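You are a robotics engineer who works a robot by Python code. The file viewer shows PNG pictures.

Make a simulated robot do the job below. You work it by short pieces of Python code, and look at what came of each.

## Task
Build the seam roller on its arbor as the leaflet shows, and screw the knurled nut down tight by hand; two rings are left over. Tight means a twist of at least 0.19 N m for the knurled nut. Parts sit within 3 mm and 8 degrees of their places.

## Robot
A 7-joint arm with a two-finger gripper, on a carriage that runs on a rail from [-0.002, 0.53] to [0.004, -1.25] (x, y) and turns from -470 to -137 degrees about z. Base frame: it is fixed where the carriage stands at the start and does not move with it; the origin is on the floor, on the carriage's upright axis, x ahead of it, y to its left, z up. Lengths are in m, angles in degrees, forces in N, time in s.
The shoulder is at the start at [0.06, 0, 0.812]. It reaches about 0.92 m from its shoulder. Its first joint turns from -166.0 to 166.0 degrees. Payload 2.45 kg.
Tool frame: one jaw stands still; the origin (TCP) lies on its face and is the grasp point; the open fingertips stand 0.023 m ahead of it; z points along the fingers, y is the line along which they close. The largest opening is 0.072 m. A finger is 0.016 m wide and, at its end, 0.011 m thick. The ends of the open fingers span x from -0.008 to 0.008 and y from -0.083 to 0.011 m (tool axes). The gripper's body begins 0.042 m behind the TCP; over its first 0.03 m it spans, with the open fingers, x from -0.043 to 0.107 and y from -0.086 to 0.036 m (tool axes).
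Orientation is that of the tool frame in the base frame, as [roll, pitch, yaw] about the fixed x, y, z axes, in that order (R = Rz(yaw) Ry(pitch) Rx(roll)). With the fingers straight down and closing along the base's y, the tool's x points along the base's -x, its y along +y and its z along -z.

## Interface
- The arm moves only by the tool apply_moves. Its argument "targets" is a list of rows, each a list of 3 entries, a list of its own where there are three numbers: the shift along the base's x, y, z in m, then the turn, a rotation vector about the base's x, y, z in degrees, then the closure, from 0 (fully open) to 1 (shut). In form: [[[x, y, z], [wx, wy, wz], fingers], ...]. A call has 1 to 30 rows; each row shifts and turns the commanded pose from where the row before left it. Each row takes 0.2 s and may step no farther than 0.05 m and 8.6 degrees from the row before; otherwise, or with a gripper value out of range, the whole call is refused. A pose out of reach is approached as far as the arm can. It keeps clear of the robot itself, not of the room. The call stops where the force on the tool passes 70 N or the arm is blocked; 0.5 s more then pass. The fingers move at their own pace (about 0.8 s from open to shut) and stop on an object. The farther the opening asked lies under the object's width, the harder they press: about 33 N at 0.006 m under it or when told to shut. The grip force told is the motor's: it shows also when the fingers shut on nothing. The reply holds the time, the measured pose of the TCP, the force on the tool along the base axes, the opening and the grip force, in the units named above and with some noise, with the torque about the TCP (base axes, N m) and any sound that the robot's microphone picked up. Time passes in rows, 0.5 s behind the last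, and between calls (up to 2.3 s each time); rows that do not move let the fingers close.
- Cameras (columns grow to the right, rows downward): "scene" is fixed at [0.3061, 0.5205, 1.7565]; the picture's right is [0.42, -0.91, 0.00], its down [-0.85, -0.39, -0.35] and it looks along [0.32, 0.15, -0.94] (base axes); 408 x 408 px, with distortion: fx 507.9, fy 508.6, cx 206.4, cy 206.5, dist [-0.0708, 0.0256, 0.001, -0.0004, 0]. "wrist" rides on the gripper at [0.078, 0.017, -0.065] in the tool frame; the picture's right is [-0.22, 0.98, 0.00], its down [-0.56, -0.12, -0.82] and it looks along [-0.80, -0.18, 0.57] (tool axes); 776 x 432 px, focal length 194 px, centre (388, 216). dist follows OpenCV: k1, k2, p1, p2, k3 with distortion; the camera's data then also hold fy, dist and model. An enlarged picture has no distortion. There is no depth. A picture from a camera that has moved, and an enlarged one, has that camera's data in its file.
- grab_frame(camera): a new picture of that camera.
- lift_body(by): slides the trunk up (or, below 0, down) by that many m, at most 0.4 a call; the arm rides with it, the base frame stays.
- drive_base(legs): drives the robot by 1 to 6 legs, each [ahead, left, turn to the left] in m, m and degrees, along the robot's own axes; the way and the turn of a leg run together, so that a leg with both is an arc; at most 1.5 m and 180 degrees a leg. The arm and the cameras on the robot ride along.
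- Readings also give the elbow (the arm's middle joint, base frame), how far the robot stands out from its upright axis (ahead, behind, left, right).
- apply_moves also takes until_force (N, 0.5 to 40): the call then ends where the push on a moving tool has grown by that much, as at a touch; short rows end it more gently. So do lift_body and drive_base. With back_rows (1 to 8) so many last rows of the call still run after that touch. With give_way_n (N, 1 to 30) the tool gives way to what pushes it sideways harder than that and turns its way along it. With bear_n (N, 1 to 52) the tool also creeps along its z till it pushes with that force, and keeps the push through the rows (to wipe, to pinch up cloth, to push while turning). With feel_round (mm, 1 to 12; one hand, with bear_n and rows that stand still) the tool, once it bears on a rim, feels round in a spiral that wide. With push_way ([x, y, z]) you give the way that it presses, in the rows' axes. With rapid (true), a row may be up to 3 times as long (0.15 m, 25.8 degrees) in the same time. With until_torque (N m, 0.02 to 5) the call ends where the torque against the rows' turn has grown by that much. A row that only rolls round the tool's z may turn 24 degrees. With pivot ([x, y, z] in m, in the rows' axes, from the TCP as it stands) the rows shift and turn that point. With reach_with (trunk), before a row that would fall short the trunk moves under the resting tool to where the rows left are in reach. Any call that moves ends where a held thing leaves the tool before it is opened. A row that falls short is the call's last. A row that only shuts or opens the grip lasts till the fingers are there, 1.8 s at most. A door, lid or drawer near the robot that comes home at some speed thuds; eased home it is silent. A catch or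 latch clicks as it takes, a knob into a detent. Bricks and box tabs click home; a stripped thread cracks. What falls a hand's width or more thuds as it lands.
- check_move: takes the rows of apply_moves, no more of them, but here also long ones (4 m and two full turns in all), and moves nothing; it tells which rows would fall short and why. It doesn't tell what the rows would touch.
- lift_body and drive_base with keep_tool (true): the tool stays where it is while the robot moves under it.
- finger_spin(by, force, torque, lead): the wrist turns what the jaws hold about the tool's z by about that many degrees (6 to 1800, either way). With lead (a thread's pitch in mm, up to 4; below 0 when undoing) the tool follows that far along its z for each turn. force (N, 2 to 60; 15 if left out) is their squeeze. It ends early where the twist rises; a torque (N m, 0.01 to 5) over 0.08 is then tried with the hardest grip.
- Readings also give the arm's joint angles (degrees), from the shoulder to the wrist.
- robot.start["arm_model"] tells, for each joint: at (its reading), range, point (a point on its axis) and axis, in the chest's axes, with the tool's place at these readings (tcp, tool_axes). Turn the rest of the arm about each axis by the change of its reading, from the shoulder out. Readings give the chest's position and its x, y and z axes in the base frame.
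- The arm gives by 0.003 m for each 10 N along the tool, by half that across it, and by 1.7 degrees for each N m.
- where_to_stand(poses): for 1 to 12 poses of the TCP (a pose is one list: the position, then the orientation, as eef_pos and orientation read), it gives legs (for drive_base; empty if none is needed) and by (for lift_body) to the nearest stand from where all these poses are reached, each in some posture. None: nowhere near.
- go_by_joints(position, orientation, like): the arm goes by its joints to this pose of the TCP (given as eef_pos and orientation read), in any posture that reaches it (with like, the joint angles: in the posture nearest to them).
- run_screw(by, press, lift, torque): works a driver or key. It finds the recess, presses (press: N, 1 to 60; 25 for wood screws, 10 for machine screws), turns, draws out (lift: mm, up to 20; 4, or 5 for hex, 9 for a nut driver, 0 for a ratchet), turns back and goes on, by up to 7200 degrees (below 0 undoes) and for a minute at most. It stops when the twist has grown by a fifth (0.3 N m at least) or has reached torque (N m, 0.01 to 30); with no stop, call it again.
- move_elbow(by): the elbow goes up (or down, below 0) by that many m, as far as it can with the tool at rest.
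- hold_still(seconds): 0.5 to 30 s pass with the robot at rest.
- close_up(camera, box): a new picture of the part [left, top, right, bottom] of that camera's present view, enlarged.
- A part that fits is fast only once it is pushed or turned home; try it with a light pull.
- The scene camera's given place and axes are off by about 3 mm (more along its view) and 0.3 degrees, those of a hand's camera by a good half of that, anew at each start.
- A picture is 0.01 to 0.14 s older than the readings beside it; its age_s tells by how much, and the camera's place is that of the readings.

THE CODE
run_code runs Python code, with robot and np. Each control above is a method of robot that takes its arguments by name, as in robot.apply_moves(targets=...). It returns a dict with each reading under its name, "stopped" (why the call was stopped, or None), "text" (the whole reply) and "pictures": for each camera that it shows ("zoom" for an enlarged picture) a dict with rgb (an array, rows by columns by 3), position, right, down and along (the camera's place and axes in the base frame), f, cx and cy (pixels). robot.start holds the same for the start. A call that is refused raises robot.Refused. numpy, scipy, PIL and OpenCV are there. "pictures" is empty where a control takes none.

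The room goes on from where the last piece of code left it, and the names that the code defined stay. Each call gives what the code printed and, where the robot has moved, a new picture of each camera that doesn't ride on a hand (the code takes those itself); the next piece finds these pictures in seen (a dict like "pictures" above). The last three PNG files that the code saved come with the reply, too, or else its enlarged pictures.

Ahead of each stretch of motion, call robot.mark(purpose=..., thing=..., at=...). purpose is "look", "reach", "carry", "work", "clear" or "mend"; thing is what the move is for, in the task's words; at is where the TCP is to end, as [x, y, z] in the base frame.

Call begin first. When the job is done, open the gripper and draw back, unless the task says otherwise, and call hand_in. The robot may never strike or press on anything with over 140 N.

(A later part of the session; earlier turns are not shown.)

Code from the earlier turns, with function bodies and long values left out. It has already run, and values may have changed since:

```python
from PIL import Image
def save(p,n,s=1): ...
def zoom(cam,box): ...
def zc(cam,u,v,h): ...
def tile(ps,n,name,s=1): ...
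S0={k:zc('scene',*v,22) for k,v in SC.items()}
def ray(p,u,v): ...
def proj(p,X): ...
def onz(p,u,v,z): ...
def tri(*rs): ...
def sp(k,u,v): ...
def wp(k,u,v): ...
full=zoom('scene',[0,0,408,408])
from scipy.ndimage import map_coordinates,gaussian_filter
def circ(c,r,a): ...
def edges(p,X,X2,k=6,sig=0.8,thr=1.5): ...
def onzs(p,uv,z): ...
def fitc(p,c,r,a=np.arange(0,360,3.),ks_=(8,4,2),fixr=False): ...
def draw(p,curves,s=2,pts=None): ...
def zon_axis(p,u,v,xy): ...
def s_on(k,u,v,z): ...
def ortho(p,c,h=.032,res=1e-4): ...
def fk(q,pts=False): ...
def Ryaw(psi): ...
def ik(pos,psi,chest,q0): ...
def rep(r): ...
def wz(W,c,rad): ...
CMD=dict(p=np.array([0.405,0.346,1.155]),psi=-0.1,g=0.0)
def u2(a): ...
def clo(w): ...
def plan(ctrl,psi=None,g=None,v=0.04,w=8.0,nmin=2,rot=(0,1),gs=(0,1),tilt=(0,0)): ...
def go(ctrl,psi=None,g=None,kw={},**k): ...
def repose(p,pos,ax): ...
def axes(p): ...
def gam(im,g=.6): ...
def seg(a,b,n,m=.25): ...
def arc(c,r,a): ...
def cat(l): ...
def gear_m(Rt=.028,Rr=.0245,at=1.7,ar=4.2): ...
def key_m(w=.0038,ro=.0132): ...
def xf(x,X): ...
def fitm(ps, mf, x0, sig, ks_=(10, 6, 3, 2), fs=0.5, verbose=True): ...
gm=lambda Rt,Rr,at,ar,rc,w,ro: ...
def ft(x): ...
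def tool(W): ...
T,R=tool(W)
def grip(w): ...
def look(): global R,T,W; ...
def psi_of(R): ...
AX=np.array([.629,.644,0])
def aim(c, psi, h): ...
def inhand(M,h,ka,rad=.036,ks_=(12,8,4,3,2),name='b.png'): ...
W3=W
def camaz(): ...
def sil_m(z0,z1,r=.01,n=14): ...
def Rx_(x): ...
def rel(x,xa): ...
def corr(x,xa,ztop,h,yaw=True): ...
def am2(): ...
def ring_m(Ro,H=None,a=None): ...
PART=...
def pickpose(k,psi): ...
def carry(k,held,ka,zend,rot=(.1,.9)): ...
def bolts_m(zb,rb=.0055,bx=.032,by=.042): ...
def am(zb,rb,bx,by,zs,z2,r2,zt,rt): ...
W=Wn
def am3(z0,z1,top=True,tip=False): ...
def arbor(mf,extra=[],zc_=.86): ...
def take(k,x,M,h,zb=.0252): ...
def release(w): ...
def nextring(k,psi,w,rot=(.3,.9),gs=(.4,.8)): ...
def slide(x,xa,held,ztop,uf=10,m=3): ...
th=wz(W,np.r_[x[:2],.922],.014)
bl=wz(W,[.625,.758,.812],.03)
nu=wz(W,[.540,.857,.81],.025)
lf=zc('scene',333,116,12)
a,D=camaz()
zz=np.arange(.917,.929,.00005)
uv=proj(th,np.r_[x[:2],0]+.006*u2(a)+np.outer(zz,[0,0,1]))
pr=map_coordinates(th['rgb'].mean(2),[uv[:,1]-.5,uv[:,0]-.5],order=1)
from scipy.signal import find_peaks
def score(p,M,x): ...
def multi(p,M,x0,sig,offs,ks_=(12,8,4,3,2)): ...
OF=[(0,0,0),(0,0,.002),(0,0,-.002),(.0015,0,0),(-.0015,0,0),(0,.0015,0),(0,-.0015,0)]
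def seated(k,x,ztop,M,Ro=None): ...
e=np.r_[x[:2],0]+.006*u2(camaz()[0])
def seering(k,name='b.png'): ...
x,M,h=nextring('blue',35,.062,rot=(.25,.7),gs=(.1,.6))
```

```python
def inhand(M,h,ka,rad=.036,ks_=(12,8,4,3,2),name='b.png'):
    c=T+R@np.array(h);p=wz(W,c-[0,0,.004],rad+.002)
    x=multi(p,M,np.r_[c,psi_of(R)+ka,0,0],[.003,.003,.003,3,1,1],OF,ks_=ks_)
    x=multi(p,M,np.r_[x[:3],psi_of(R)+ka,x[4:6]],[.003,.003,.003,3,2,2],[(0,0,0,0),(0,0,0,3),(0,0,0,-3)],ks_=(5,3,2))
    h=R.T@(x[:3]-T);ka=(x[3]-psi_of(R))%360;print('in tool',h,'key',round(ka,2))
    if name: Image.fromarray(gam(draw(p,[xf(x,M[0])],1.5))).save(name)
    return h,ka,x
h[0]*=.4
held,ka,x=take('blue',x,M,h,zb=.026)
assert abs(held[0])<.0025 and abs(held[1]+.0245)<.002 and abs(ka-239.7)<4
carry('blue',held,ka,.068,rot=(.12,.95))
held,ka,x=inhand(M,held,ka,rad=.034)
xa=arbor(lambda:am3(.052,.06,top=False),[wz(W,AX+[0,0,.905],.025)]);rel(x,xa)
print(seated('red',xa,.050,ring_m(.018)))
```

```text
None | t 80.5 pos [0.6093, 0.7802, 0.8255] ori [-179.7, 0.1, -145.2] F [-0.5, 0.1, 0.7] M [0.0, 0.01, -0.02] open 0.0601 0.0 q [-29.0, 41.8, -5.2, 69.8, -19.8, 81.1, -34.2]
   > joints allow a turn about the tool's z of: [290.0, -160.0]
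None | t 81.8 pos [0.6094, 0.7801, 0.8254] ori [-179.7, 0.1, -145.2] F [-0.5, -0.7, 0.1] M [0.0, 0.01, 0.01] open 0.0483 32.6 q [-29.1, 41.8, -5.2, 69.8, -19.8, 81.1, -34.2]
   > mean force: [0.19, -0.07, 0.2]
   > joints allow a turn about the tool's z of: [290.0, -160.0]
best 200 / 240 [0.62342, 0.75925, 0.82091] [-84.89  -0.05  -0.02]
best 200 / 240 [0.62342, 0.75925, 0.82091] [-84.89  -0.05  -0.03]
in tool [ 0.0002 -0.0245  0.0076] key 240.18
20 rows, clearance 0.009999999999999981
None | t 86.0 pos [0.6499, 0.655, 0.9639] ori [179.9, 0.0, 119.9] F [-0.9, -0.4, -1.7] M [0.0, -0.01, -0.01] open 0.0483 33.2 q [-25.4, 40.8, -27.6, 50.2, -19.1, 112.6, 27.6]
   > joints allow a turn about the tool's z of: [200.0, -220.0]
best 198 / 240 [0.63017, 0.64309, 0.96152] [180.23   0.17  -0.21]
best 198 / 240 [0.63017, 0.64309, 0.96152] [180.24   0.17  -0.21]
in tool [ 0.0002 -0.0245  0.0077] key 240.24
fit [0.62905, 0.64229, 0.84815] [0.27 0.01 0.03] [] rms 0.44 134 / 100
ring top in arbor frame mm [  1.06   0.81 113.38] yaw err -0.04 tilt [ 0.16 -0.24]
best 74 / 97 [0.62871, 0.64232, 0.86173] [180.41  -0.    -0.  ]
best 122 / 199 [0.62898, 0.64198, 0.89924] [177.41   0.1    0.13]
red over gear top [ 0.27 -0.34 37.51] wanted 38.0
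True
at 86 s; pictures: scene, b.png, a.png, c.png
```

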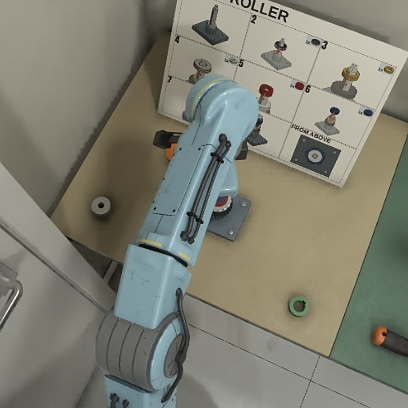

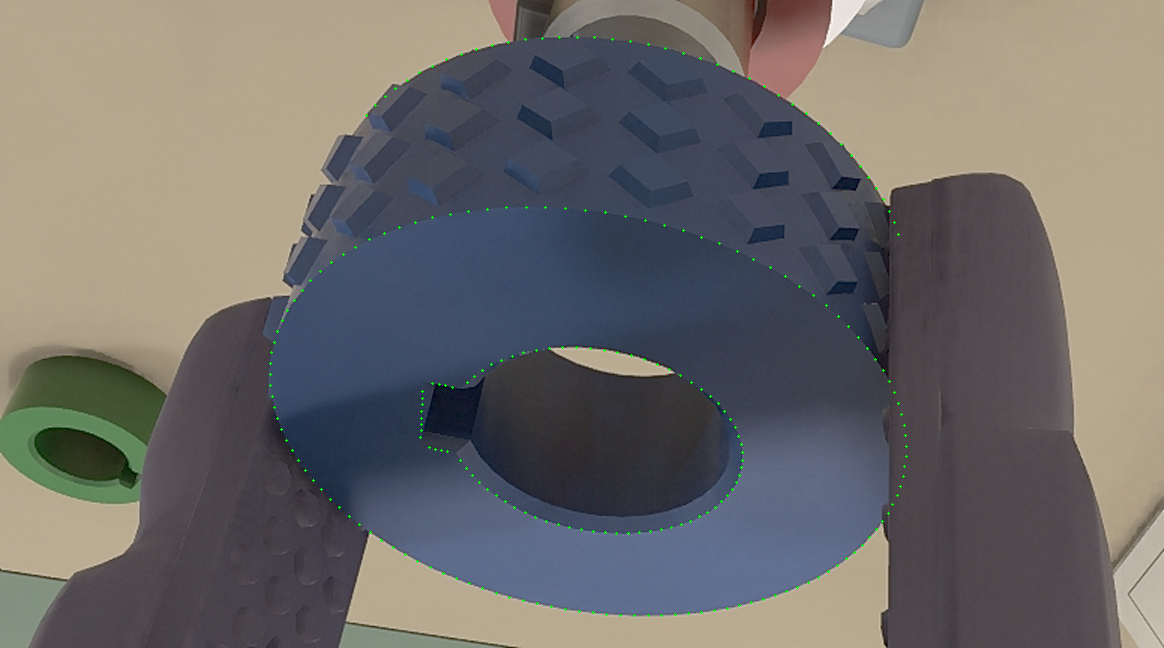

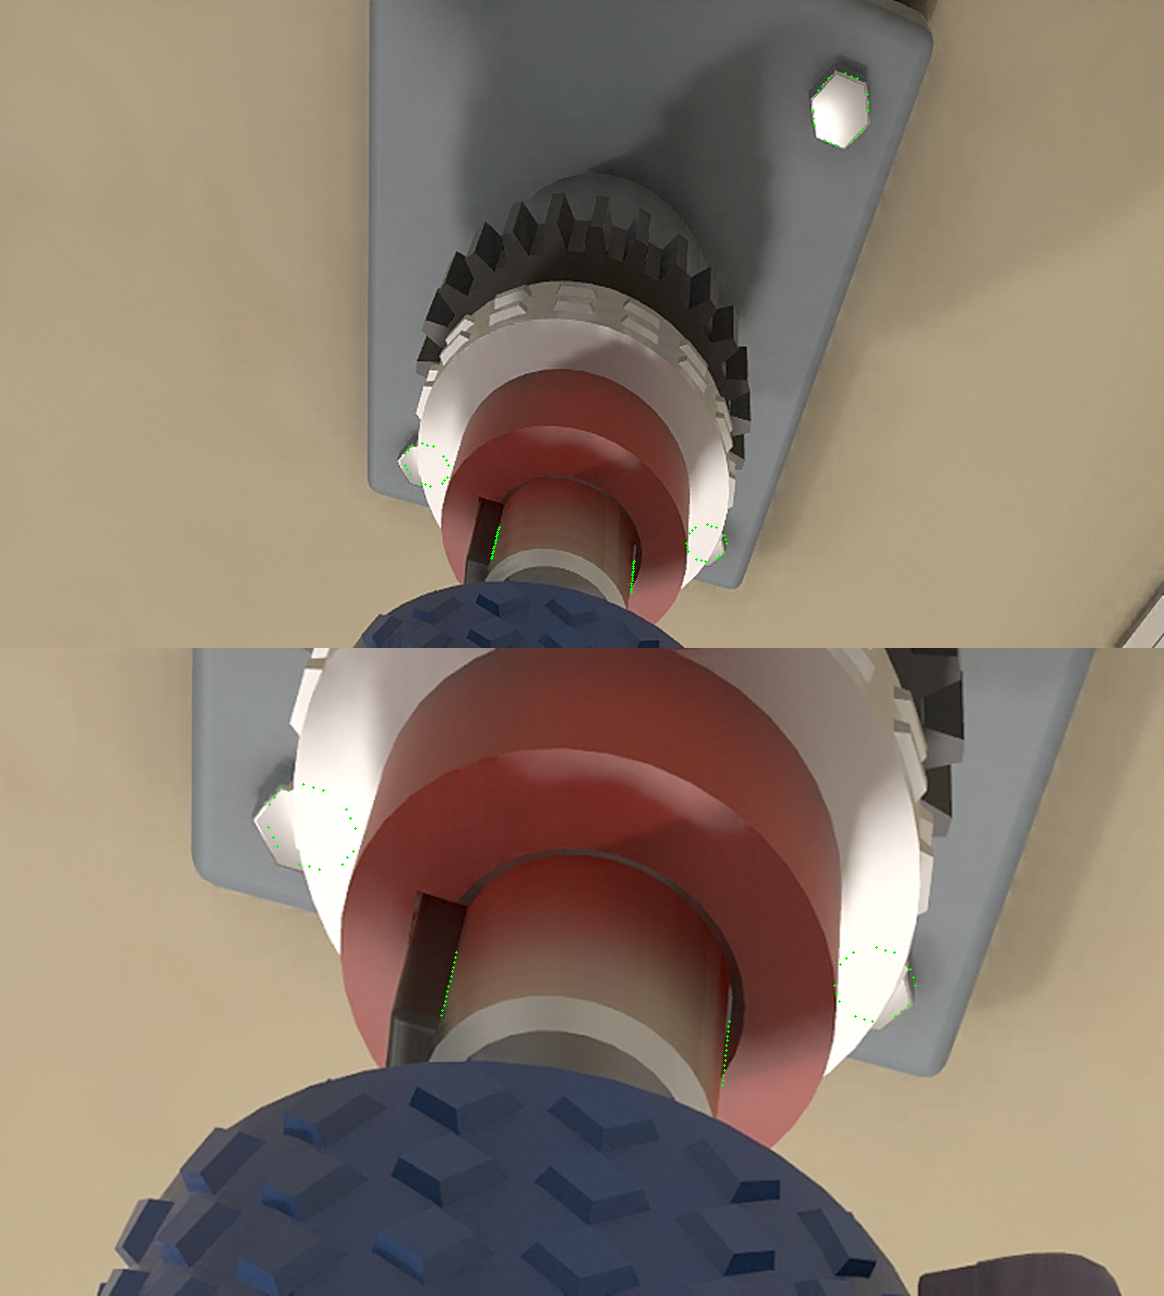

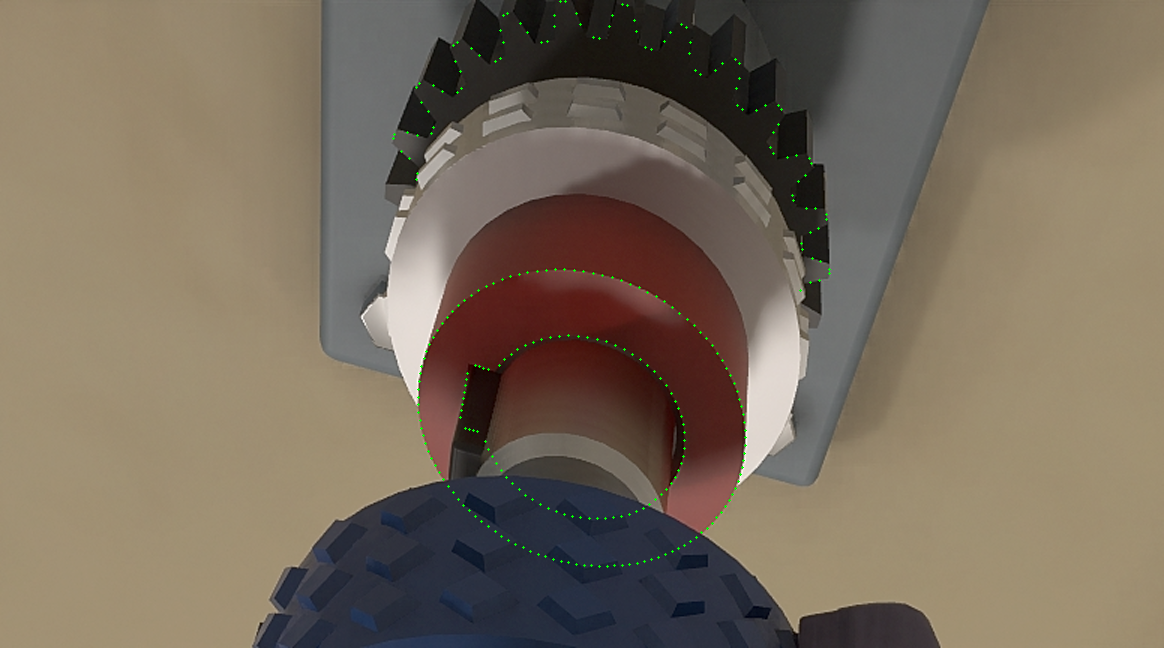

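```python
xa=np.array([.6289,.64245,.84973,.2,0,0])
r=slide(x,xa,held,.0683);save(W,'a.png',2)
held,ka,x=inhand(M,held,ka,rad=.034)
```

```text
ring top in arbor frame mm [  1.27   0.64 111.79] yaw err 0.04 tilt [ 0.17 -0.21]
None | t 88.1 pos [0.6496, 0.6545, 0.9203] ori [179.8, 0.0, 119.9] F [-0.8, -0.6, 0.4] M [-0.04, 0.07, 0.01] open 0.0483 32.4 q [-26.8, 40.3, -27.4, 59.1, -14.0, 101.4, 31.8]
   > joints allow a turn about the tool's z of: [210.0, -220.0]
best 184 / 240 [0.62932, 0.64272, 0.91763] [180.37   0.19  -0.18]
best 184 / 240 [0.62932, 0.64272, 0.91763] [180.36   0.19  -0.18]
in tool [ 0.0002 -0.0245  0.0076] key 240.24
at 88 s; pictures: scene, a.png, b.png
```

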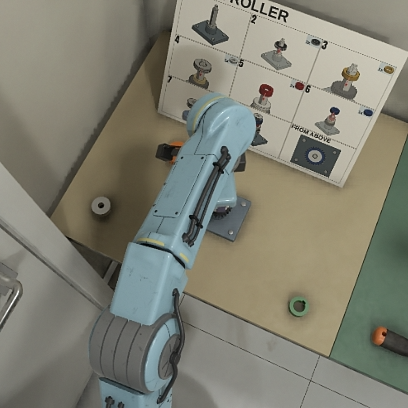

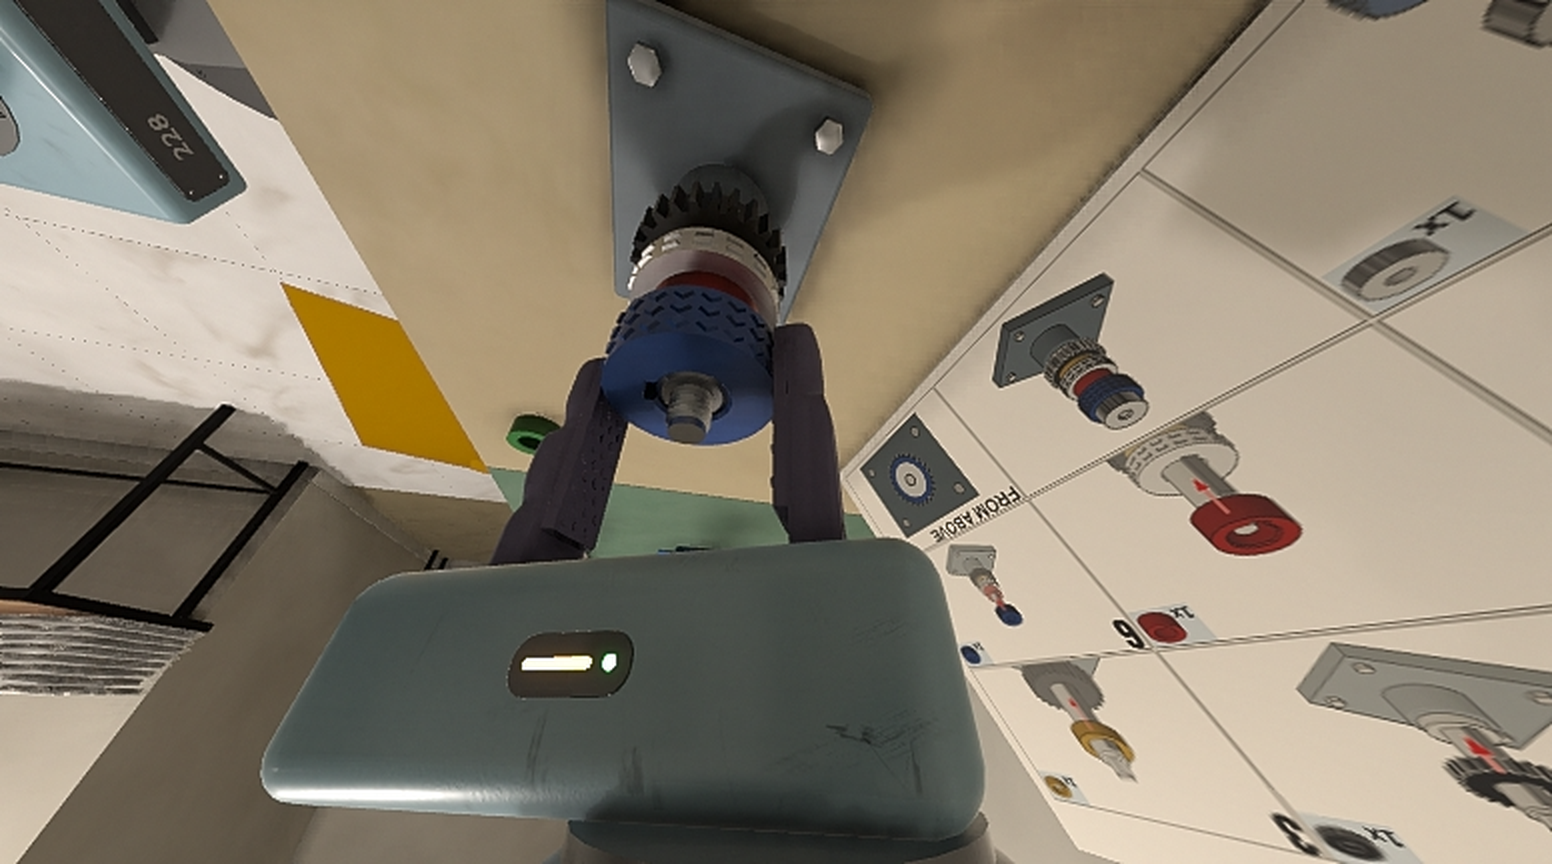

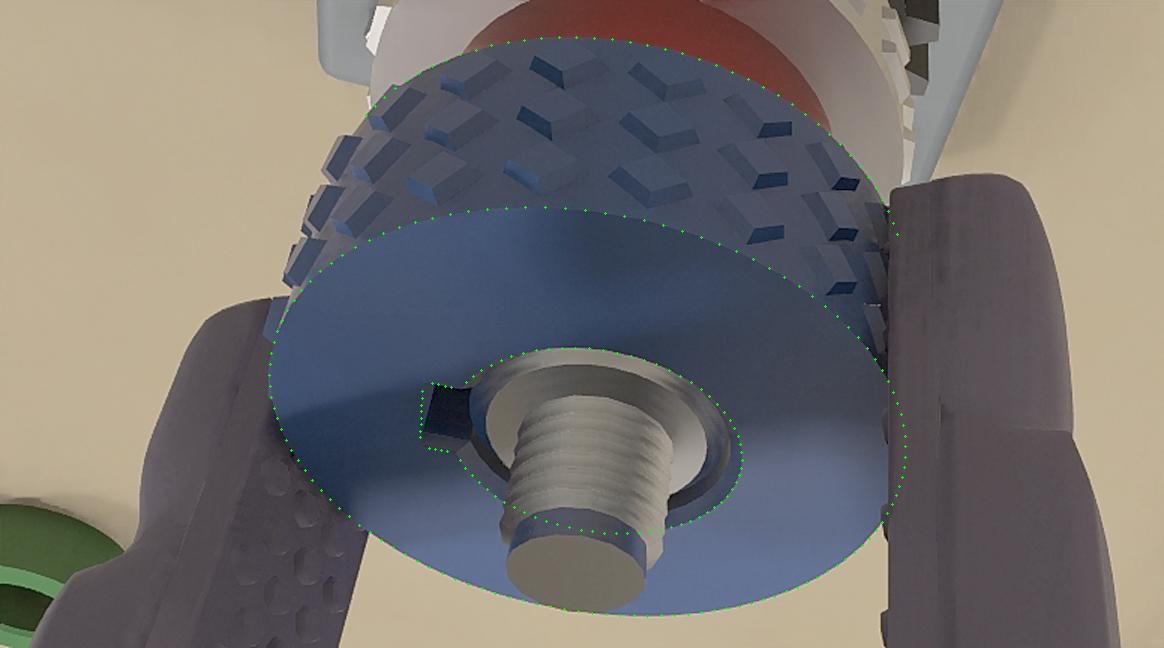

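```python
robot.mark(purpose='clear',thing='blue ring',at=(CMD['p']+[0,0,.055]).tolist())
r=release(.056);look()
print(seated('blue',x,.068,M))
def vline(a,b):
    (o1,d1),(o2,d2)=a,b;t=np.linalg.solve(np.c_[d1[:2],-d2[:2]],o2[:2]-o1[:2]);return o1[:2]+t[0]*d1[:2]
print('frame edge',vline(ray(full,10/2,331/2),ray(W3,1400/2,345/2)),vline(ray(full,10/2,331/2),ray(W3,1400/2,385/2)))
print('door gap',vline(ray(full,0,432/2),ray(W3,1552/2,215/2)))
print('floor',onz(full,258/2,628/2,0),onz(full,240/2,645/2,0),onz(full,155/2,810/2,0))
print('handle',[onz(full,45/2,575/2,z) for z in(.95,1.05)])
D1=zoom('scene',[0,150,180,330]);N0=S0['nut']
tile([D1,ortho(N0,[.5396,.8583,.816],.0204)],2,'a.png',2)
o=ortho(N0,[.5396,.8583,.816],.0204).astype(float);aa=np.radians(np.arange(-70,110,.25))
pr=map_coordinates(o[...,2],[203.5-188*np.cos(aa),203.5-188*np.sin(aa)],order=1);pr-=pr.mean()
print(sorted([(round(abs((pr*np.exp(-1j*n*aa)).sum())),n,round(np.degrees(-np.angle((pr*np.exp(-1j*n*aa)).sum()))/n,2)) for n in range(30,70)])[-3:])
```

```text
None | t 89.1 pos [0.653, 0.6552, 0.9212] ori [-179.9, 0.1, 120.0] F [0.1, 0.9, 0.6] M [0.01, 0.03, -0.03] open 0.0564 0.0 q [-26.6, 41.0, -27.3, 57.8, -14.3, 102.2, 31.6]
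   > joints allow a turn about the tool's z of: [200.0, -220.0]
best 65 / 98 [0.6292, 0.64274, 0.86153] [180.49  -0.     0.01]
best 192 / 240 [0.62922, 0.64287, 0.91736] [180.04  -0.03   0.1 ]
blue over gear top [ 0.03  0.14 55.83] wanted 56.0
True
frame edge [0.4482 0.8753] [0.4533 0.8879]
door gap [0.3945 0.8763]
floor [0.4258 0.8724 0.    ] [0.3869 0.8872 0.    ] [0.0936 0.888  0.    ]
handle [array([0.3262, 0.8601, 0.95  ]), array([0.3237, 0.818 , 1.05  ])]
[(5266, 49, np.float64(-1.52)), (6503, 47, np.float64(-2.8)), (9542, 48, np.float64(-2.13))]
at 89 s; pictures: scene, c.png, a.png
```

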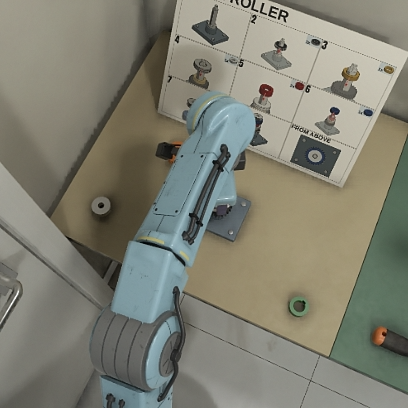

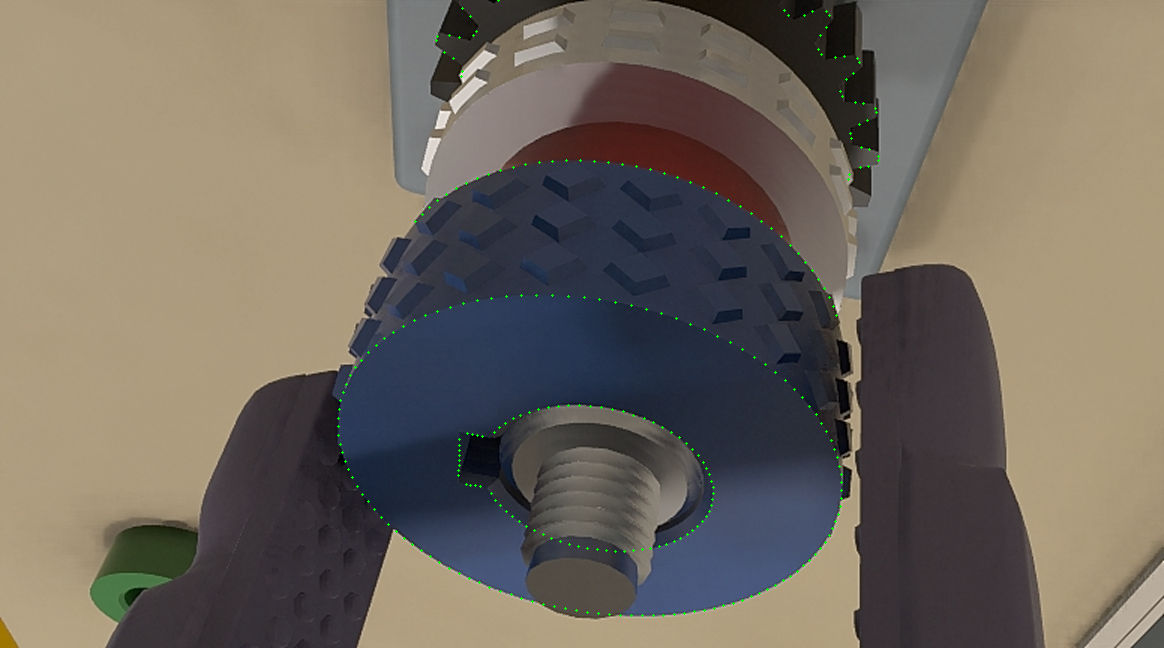

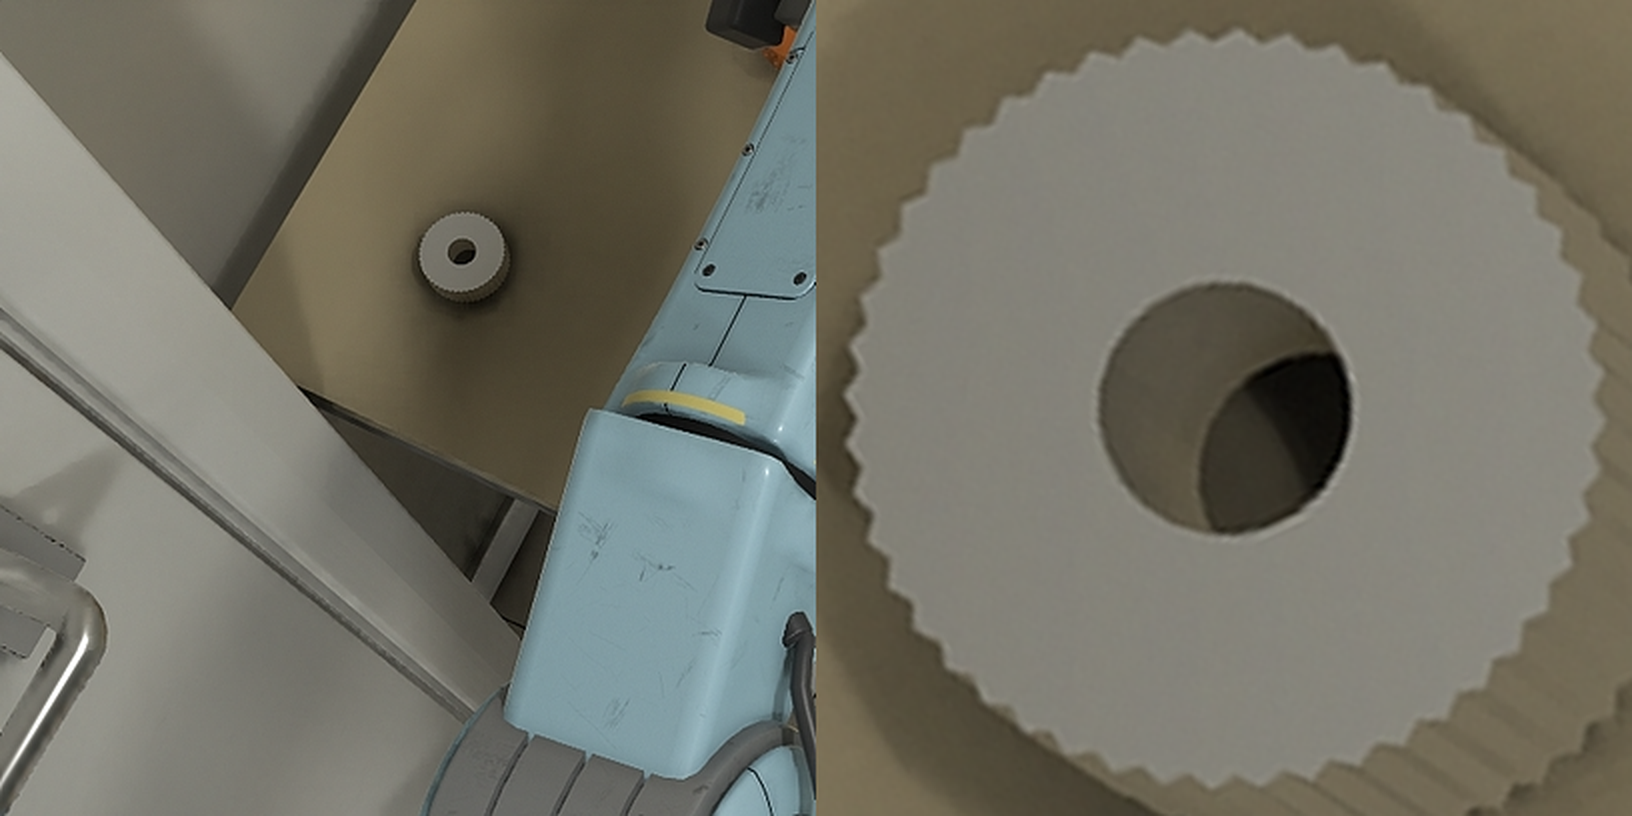

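```python
PART['nut']=dict(c=[.5405,.8572],Ro=.019,Rg=.019,H=.014,a=-2.1)
tgn=pickpose('nut',145)
robot.mark(purpose='reach',thing='knurled nut',at=tgn.tolist())
p=CMD['p'].copy()
up=[[[0,0,d],[0,0,0],CMD['g']] for d in(.006,.014,.016)]
CMD['p']=p+[0,0,.036]
rows,X,Y,G=plan([p+[-.002,.002,.056],[.60,.73,.975],[.565,.785,.945]],psi=75,v=.03,w=8.5)
print(len(rows),X[::3]);rows=up+rows
print(robot.check_move(targets=rows)['text'])
r=rep(robot.apply_moves(targets=rows));CMD.update(p=X[-1].copy(),psi=Y[-1]);print(r['elbow'])
look();save(W,'a.png',2);save(zoom('scene',[0,60,300,360]),'b.png',2)
```

```text
20 [[0.6513 0.6566 0.9554]
 [0.6491 0.6593 0.9636]
 [0.6352 0.6791 0.9742]
 [0.6148 0.7087 0.974 ]
 [0.5953 0.738  0.9665]
 [0.5774 0.7657 0.9549]
 [0.567  0.7819 0.9467]]
every row is in reach
None | t 94.0 pos [0.5659, 0.7842, 0.9459] ori [180.0, -0.2, -105.2] F [0.5, 0.2, -0.1] M [0.04, 0.03, -0.04] open 0.0564 0.1 q [-27.1, 32.8, 2.8, 64.7, -32.3, 99.5, -75.9]
   > joints allow a turn about the tool's z of: [330.0, -110.0]
[0.2831, 0.6278, 1.129]
at 94 s; pictures: scene, a.png, b.png
```

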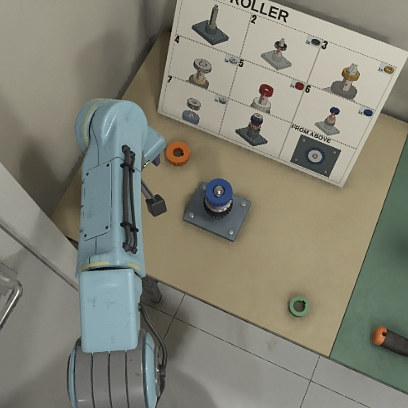

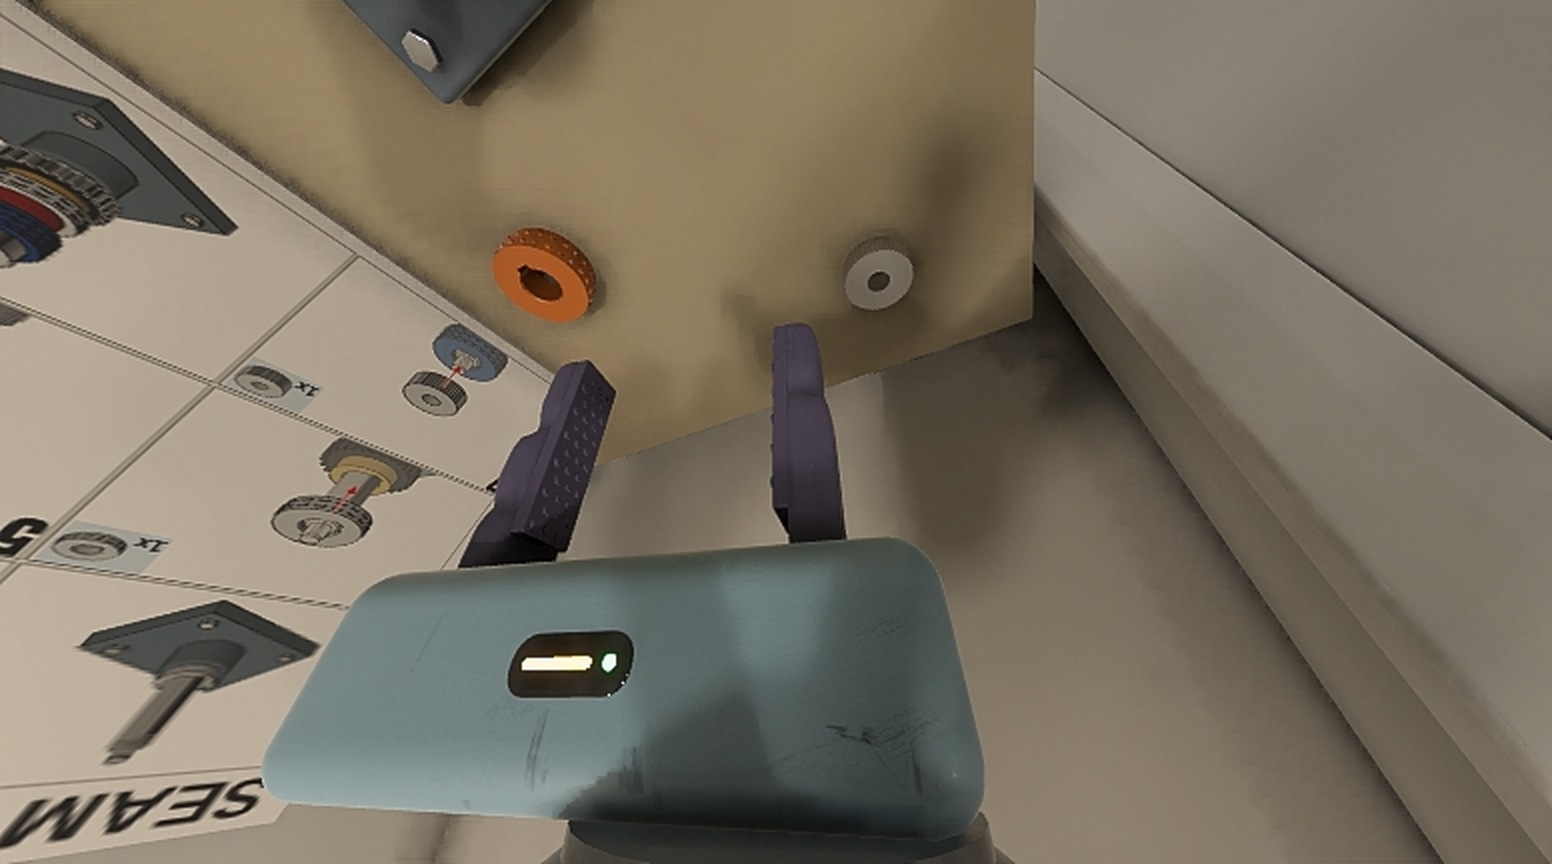

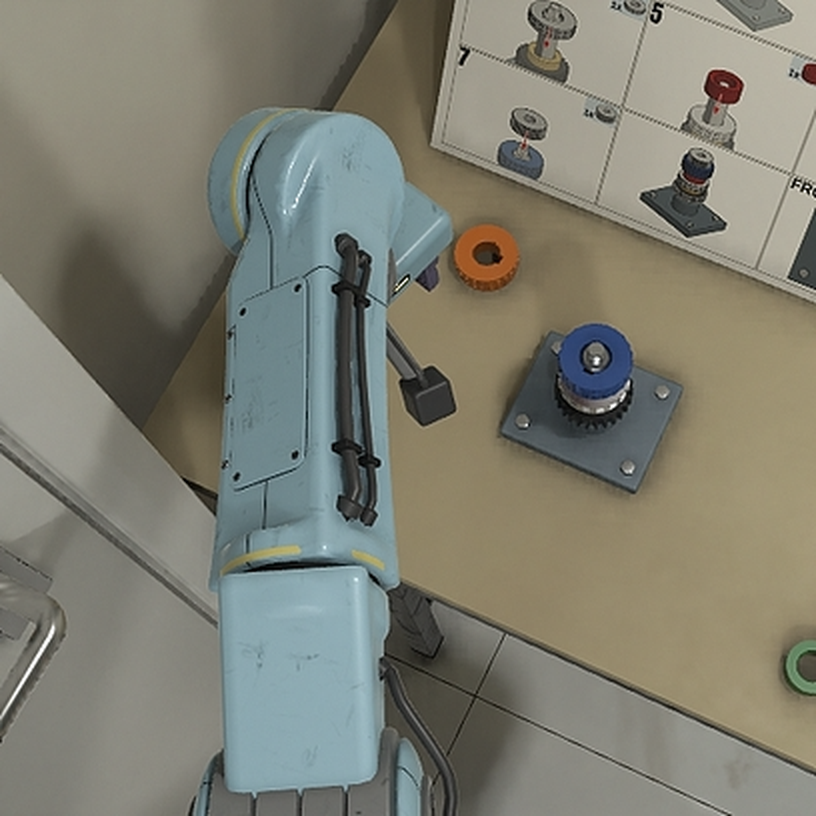

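```python
s_=ray(full,10/2,331/2)
for nm,a,b in(('front edge',(1552,712),(1552,400)),('side edge',(1552,800),(1552,440)),('wall',(1440,860),(1552,510)),('gap',(1552,438),(1552,215))):
    ra=ray(W,a[0]/2,a[1]/2);o,d=ra
    print(nm,vline(ra,ray(W3,b[0]/2,b[1]/2)),vline(ra,s_),'at x=.44:',(o+d*(.44-o[0])/d[0])[1])
ch=np.array(r['chest position'])
for psi in(130,145,160):
  for z in(0,.03,.12):
    t=pickpose('nut',psi)+[0,0,z];q,c=ik(t,psi,ch,np.array([-35,35,0,70,-25,80,-130.]));P=fk(q,True)[2]+ch
    L=np.vstack([np.linspace(P[3],P[5],50),np.linspace(P[5],t,10)])
    print(psi,z,q.round(0),P[3],'frame',np.linalg.norm(L[:,:2]-[.448,.872],axis=1).min().round(3),'handle',np.linalg.norm(L[:,:2]-[.33,.81],axis=1).min().round(3))
def nut_m(Rt=.019,Rr=.0182,H=.014,rh=.0063,a=None):
    l=[arc([0,0,0],rh,np.arange(0,360,4))]
    for i in range(48):
        b=i*7.5;P=[Rr*u2(b-3.75),Rt*u2(b),Rr*u2(b+3.75)];l+=[seg(P[j],P[j+1],2,.35) for j in range(2)]
        if a is not None and np.cos(np.radians(b-a))>.7: l+=[seg(P[j]-[0,0,H],P[j+1]-[0,0,H],2,.35) for j in range(2)]
    return cat(l)
xn=fitm(N0,lambda Rt,Rr,H,rh:nut_m(Rt,Rr,H,rh,235),[.5396,.8583,.8165,-2.1,0,0,.019,.0182,.014,.0063],[.002,.002,1e-6,1,.01,.01,3e-4,3e-4,.001,2e-4],ks_=(3,2,2))
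p=wz(W,[.54,.857,.813],.026);c,rr,uv,sd,n=fitc(p,onz(W,879/2,280/2,.817),.0063,ks_=(10,5,3,2))
xn=fitm(p,lambda Rt,Rr,H,rh:nut_m(Rt,Rr,H,rh,268),np.r_[c,xn[3],0,0,.019,.0182,.014,.0063],[.002,.002,.002,1,.03,.03,1e-6,3e-4,.001,2e-4],ks_=(4,3,2,2))
Image.fromarray(draw(p,[xf(xn,nut_m(*xn[6:],268)[0])],2)).save('a.png')
```

```text
front edge [0.4413 0.8635] [0.4426 0.8613] at x=.44: 0.8656466144805848
side edge [0.4453 0.873 ] [0.4464 0.8708] at x=.44: 0.8828860613146272
wall [0.4252 0.9732] [0.4565 0.8959] at x=.44: 0.9366066957474686
gap [0.3952 0.8751] [0.431  0.8323] at x=.44: 0.8215944335048382
130 0 [ -36.   36.   -0.   82.  -21.   74. -115.] [0.2761 0.6657 1.1201] frame 0.068 handle 0.086
130 0.03 [ -36.   34.    0.   79.  -22.   79. -117.] [0.2698 0.6611 1.1268] frame 0.067 handle 0.086
130 0.12 [ -36.   32.   -0.   67.  -30.   97. -124.] [0.2593 0.6537 1.1369] frame 0.067 handle 0.086
145 0 [ -35.   36.   -0.   81.  -21.   74. -131.] [0.2782 0.6641 1.1194] frame 0.072 handle 0.09
145 0.03 [ -35.   34.   -0.   79.  -23.   79. -132.] [0.2719 0.6597 1.126 ] frame 0.072 handle 0.09
145 0.12 [ -35.   32.    0.   67.  -30.   98. -140.] [0.2616 0.6524 1.1361] frame 0.072 handle 0.09
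160 0 [ -35.   36.    0.   81.  -21.   74. -146.] [0.2811 0.6634 1.1177] frame 0.077 handle 0.093
160 0.03 [ -35.   35.   -0.   78.  -23.   80. -148.] [0.2748 0.6591 1.1243] frame 0.077 handle 0.093
160 0.12 [ -35.   33.   -0.   66.  -30.   98. -155.] [0.2648 0.6521 1.1342] frame 0.077 handle 0.093
fit [0.53944, 0.85807, 0.8165] [-2.01  0.    0.  ] [0.01906, 0.01835, 0.0139, 0.00631] rms 0.13 330 / 330
fit [0.53935, 0.85555, 0.81582] [-1.65 -0.01  0.  ] [0.019, 0.01827, 0.0139, 0.00629] rms 0.14 330 / 330
at 94 s; pictures: a.png
```

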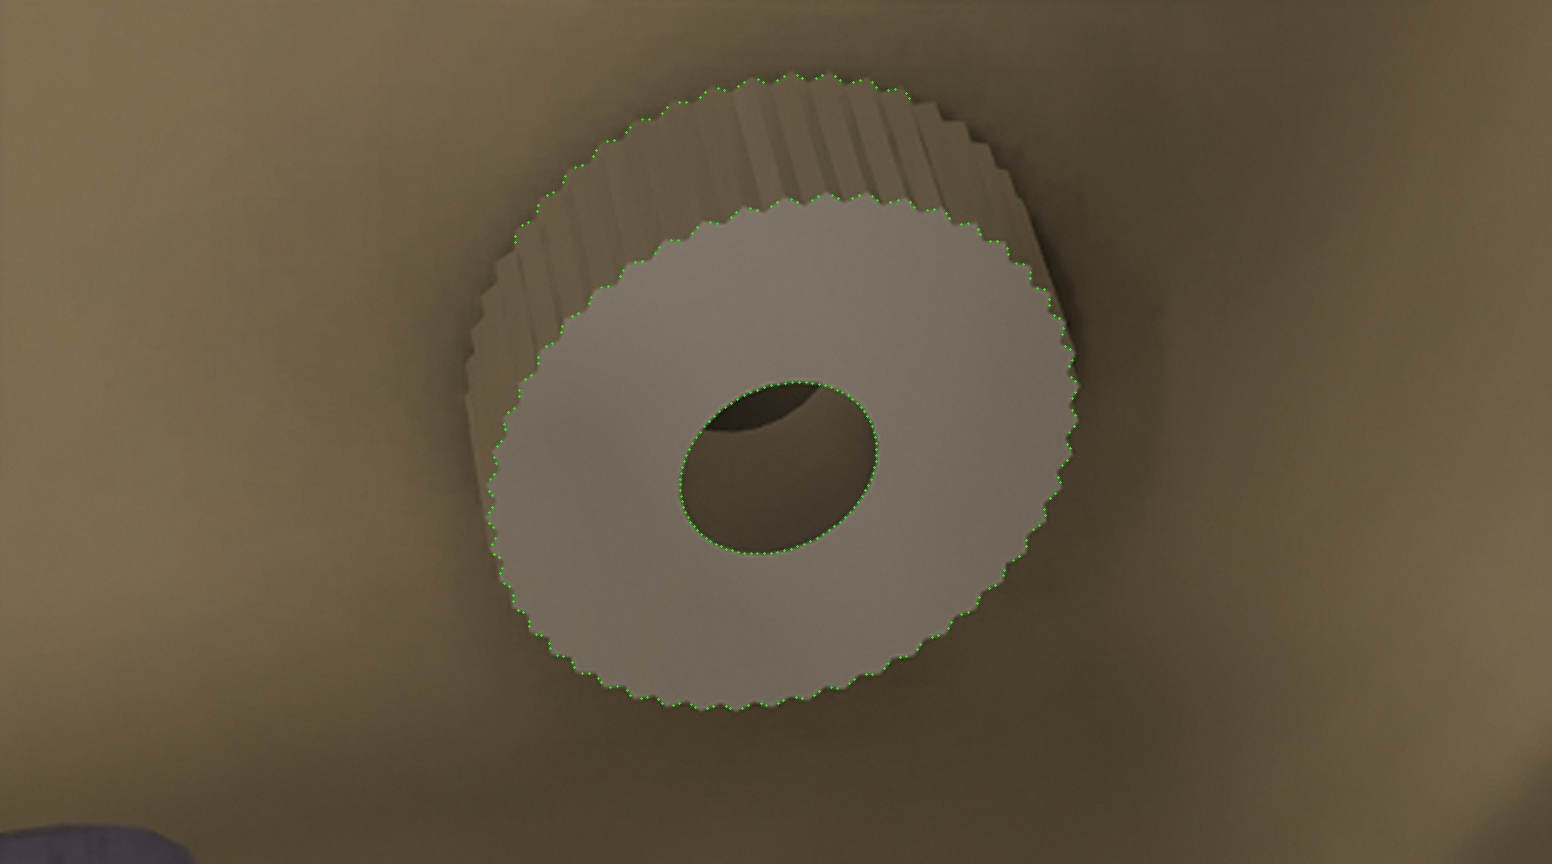

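```python
PART['nut']['c']=[.5400,.8568];psi=149.5
tg=pickpose('nut',psi)
robot.mark(purpose='reach',thing='knurled nut',at=tg.tolist())
r=go([tg+[.003,-.002,.09],tg+[0,0,.028]],psi=psi,g=clo(.05),v=.02,w=8.4,rot=(0,.9));print(r['elbow'])
look();save(zoom('scene',[0,60,300,360]),'a.png',2)
def seenut(c,name='b.png',tilt=.05,Hb=True):
    p=wz(W,np.array(c)-[0,0,.004],.03)
    M0=cat([arc([0,0,0],.0063,np.arange(0,360,4)),arc([0,0,0],.01865,np.arange(0,360,4))])
    y=multi(p,M0,np.r_[c,0,0,0],[.003,.003,.003,.01,.05,.05],OF,ks_=(24,16,10,6))
    d=np.array(W['position'])-c;M=nut_m(.019,.01827,.0139,.00629,np.degrees(np.arctan2(d[1],d[0])) if Hb else None)
    y=multi(p,M,np.r_[y[:3],0,0,0],[.002,.002,.002,2,tilt,tilt],[(0,0,0,a) for a in(-3,-1.5,0,1.5,3)],ks_=(8,5,3,2))
    h=R.T@(y[:3]-T);print('nut in tool',h)
    Image.fromarray(gam(draw(p,[xf(y,M[0])],1.5),.8)).save(name);return y,h
x,h=seenut([.5394,.8556,.8163])
```

```text
None | t 96.8 pos [0.5307, 0.8381, 0.8529] ori [180.0, 0.1, -30.5] F [0.6, 0.9, -1.0] M [0.0, -0.04, -0.01] open 0.0507 0.0 q [-23.0, 35.8, 20.3, 78.1, -35.8, 81.0, -128.4]
   > joints allow a turn about the tool's z of: [360.0, -50.0]
[0.2994, 0.6258, 1.1232]
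best 115 / 180 [0.53877, 0.85547, 0.81749] [0. 0. 0.]
best 318 / 330 [0.5388, 0.85543, 0.81756] [-2.02  0.03  0.04]
nut in tool [-0.0009 -0.0199  0.0399]
at 97 s; pictures: scene, a.png, b.png
```

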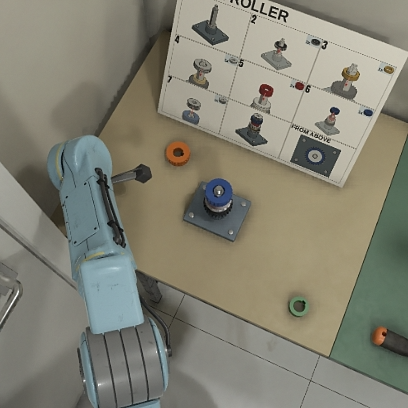

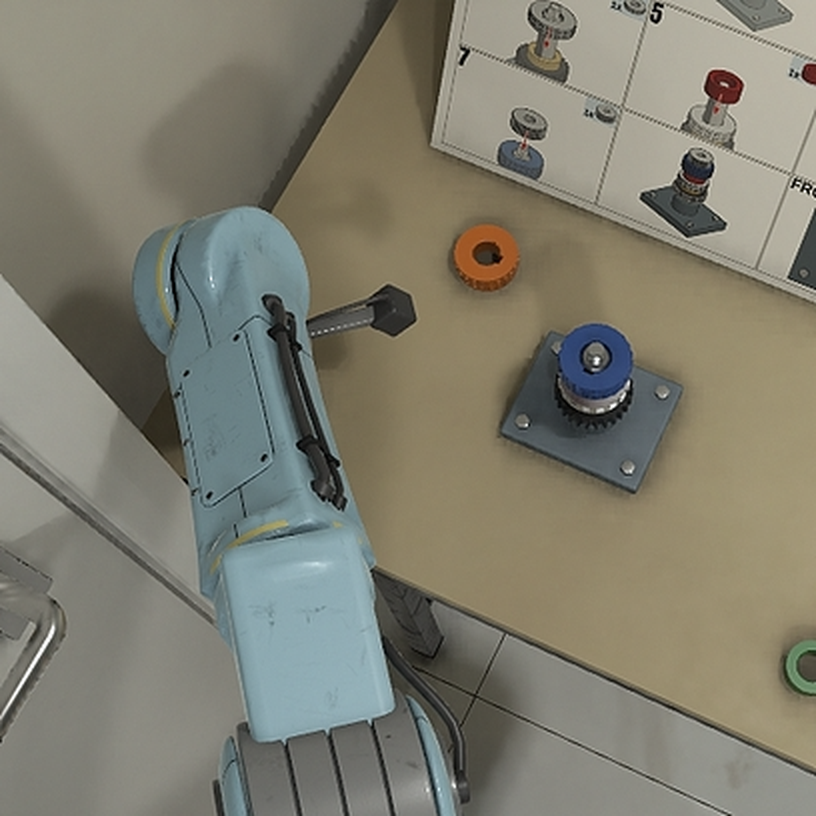

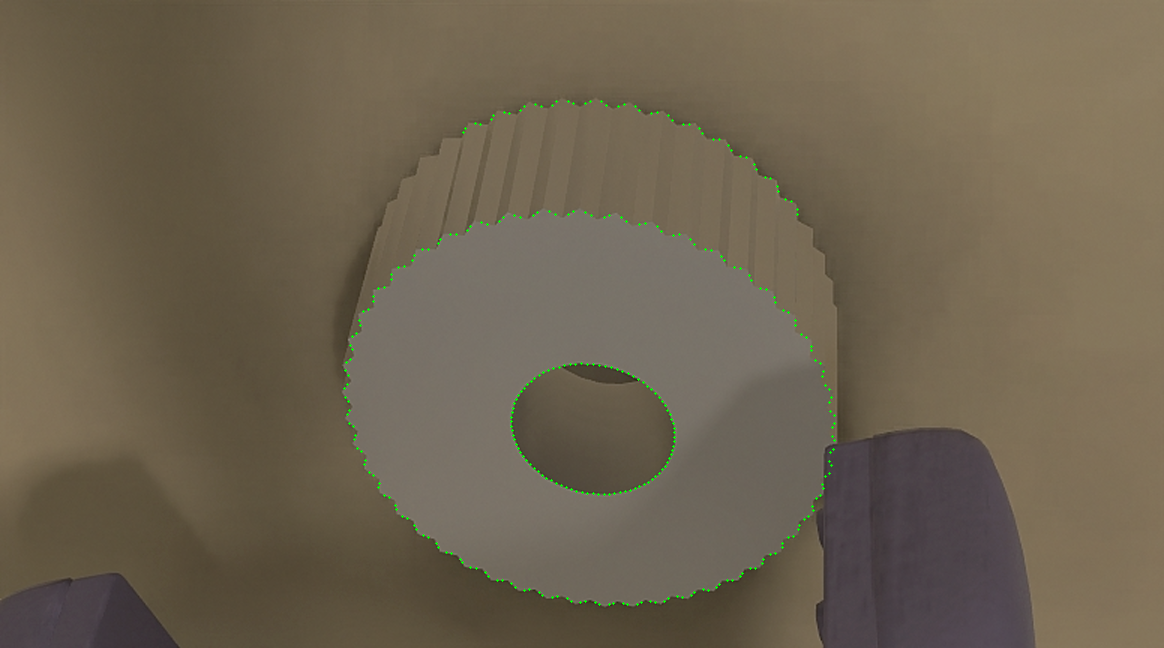

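```python
want=np.array([-.0002,-.0208,.013])
r=go([CMD['p']+Ryaw(CMD['psi'])@(h-want)],v=.005,kw=dict(until_force=4));assert not r['stopped']
grip(0);look()
x,held=seenut(T+R@np.array([0,-.0188,.013]),tilt=1)
```

```text
None | t 98.7 pos [0.5281, 0.8392, 0.8265] ori [180.0, 0.1, -30.6] F [-1.1, -0.6, 0.0] M [0.03, 0.0, -0.01] open 0.0507 0.1 q [-22.8, 36.8, 20.4, 81.2, -34.8, 76.0, -125.7]
   > joints allow a turn about the tool's z of: [360.0, -60.0]
None | t 99.5 pos [0.5281, 0.8393, 0.8267] ori [-179.9, 0.0, -30.6] F [0.3, 0.3, -0.2] M [0.02, 0.0, 0.02] open 0.0368 32.3 q [-22.8, 36.8, 20.4, 81.2, -34.8, 75.9, -125.7]
   > mean force: [0.32, 0.16, 0.09]
   > joints allow a turn about the tool's z of: [360.0, -60.0]
best 112 / 180 [0.53795, 0.85437, 0.81721] [-0.    0.01 -0.  ]
best 295 / 330 [0.53798, 0.85431, 0.81728] [-1.52  0.12 -0.02]
nut in tool [ 0.0006 -0.0188  0.0131]
at 100 s; pictures: scene, b.png
```

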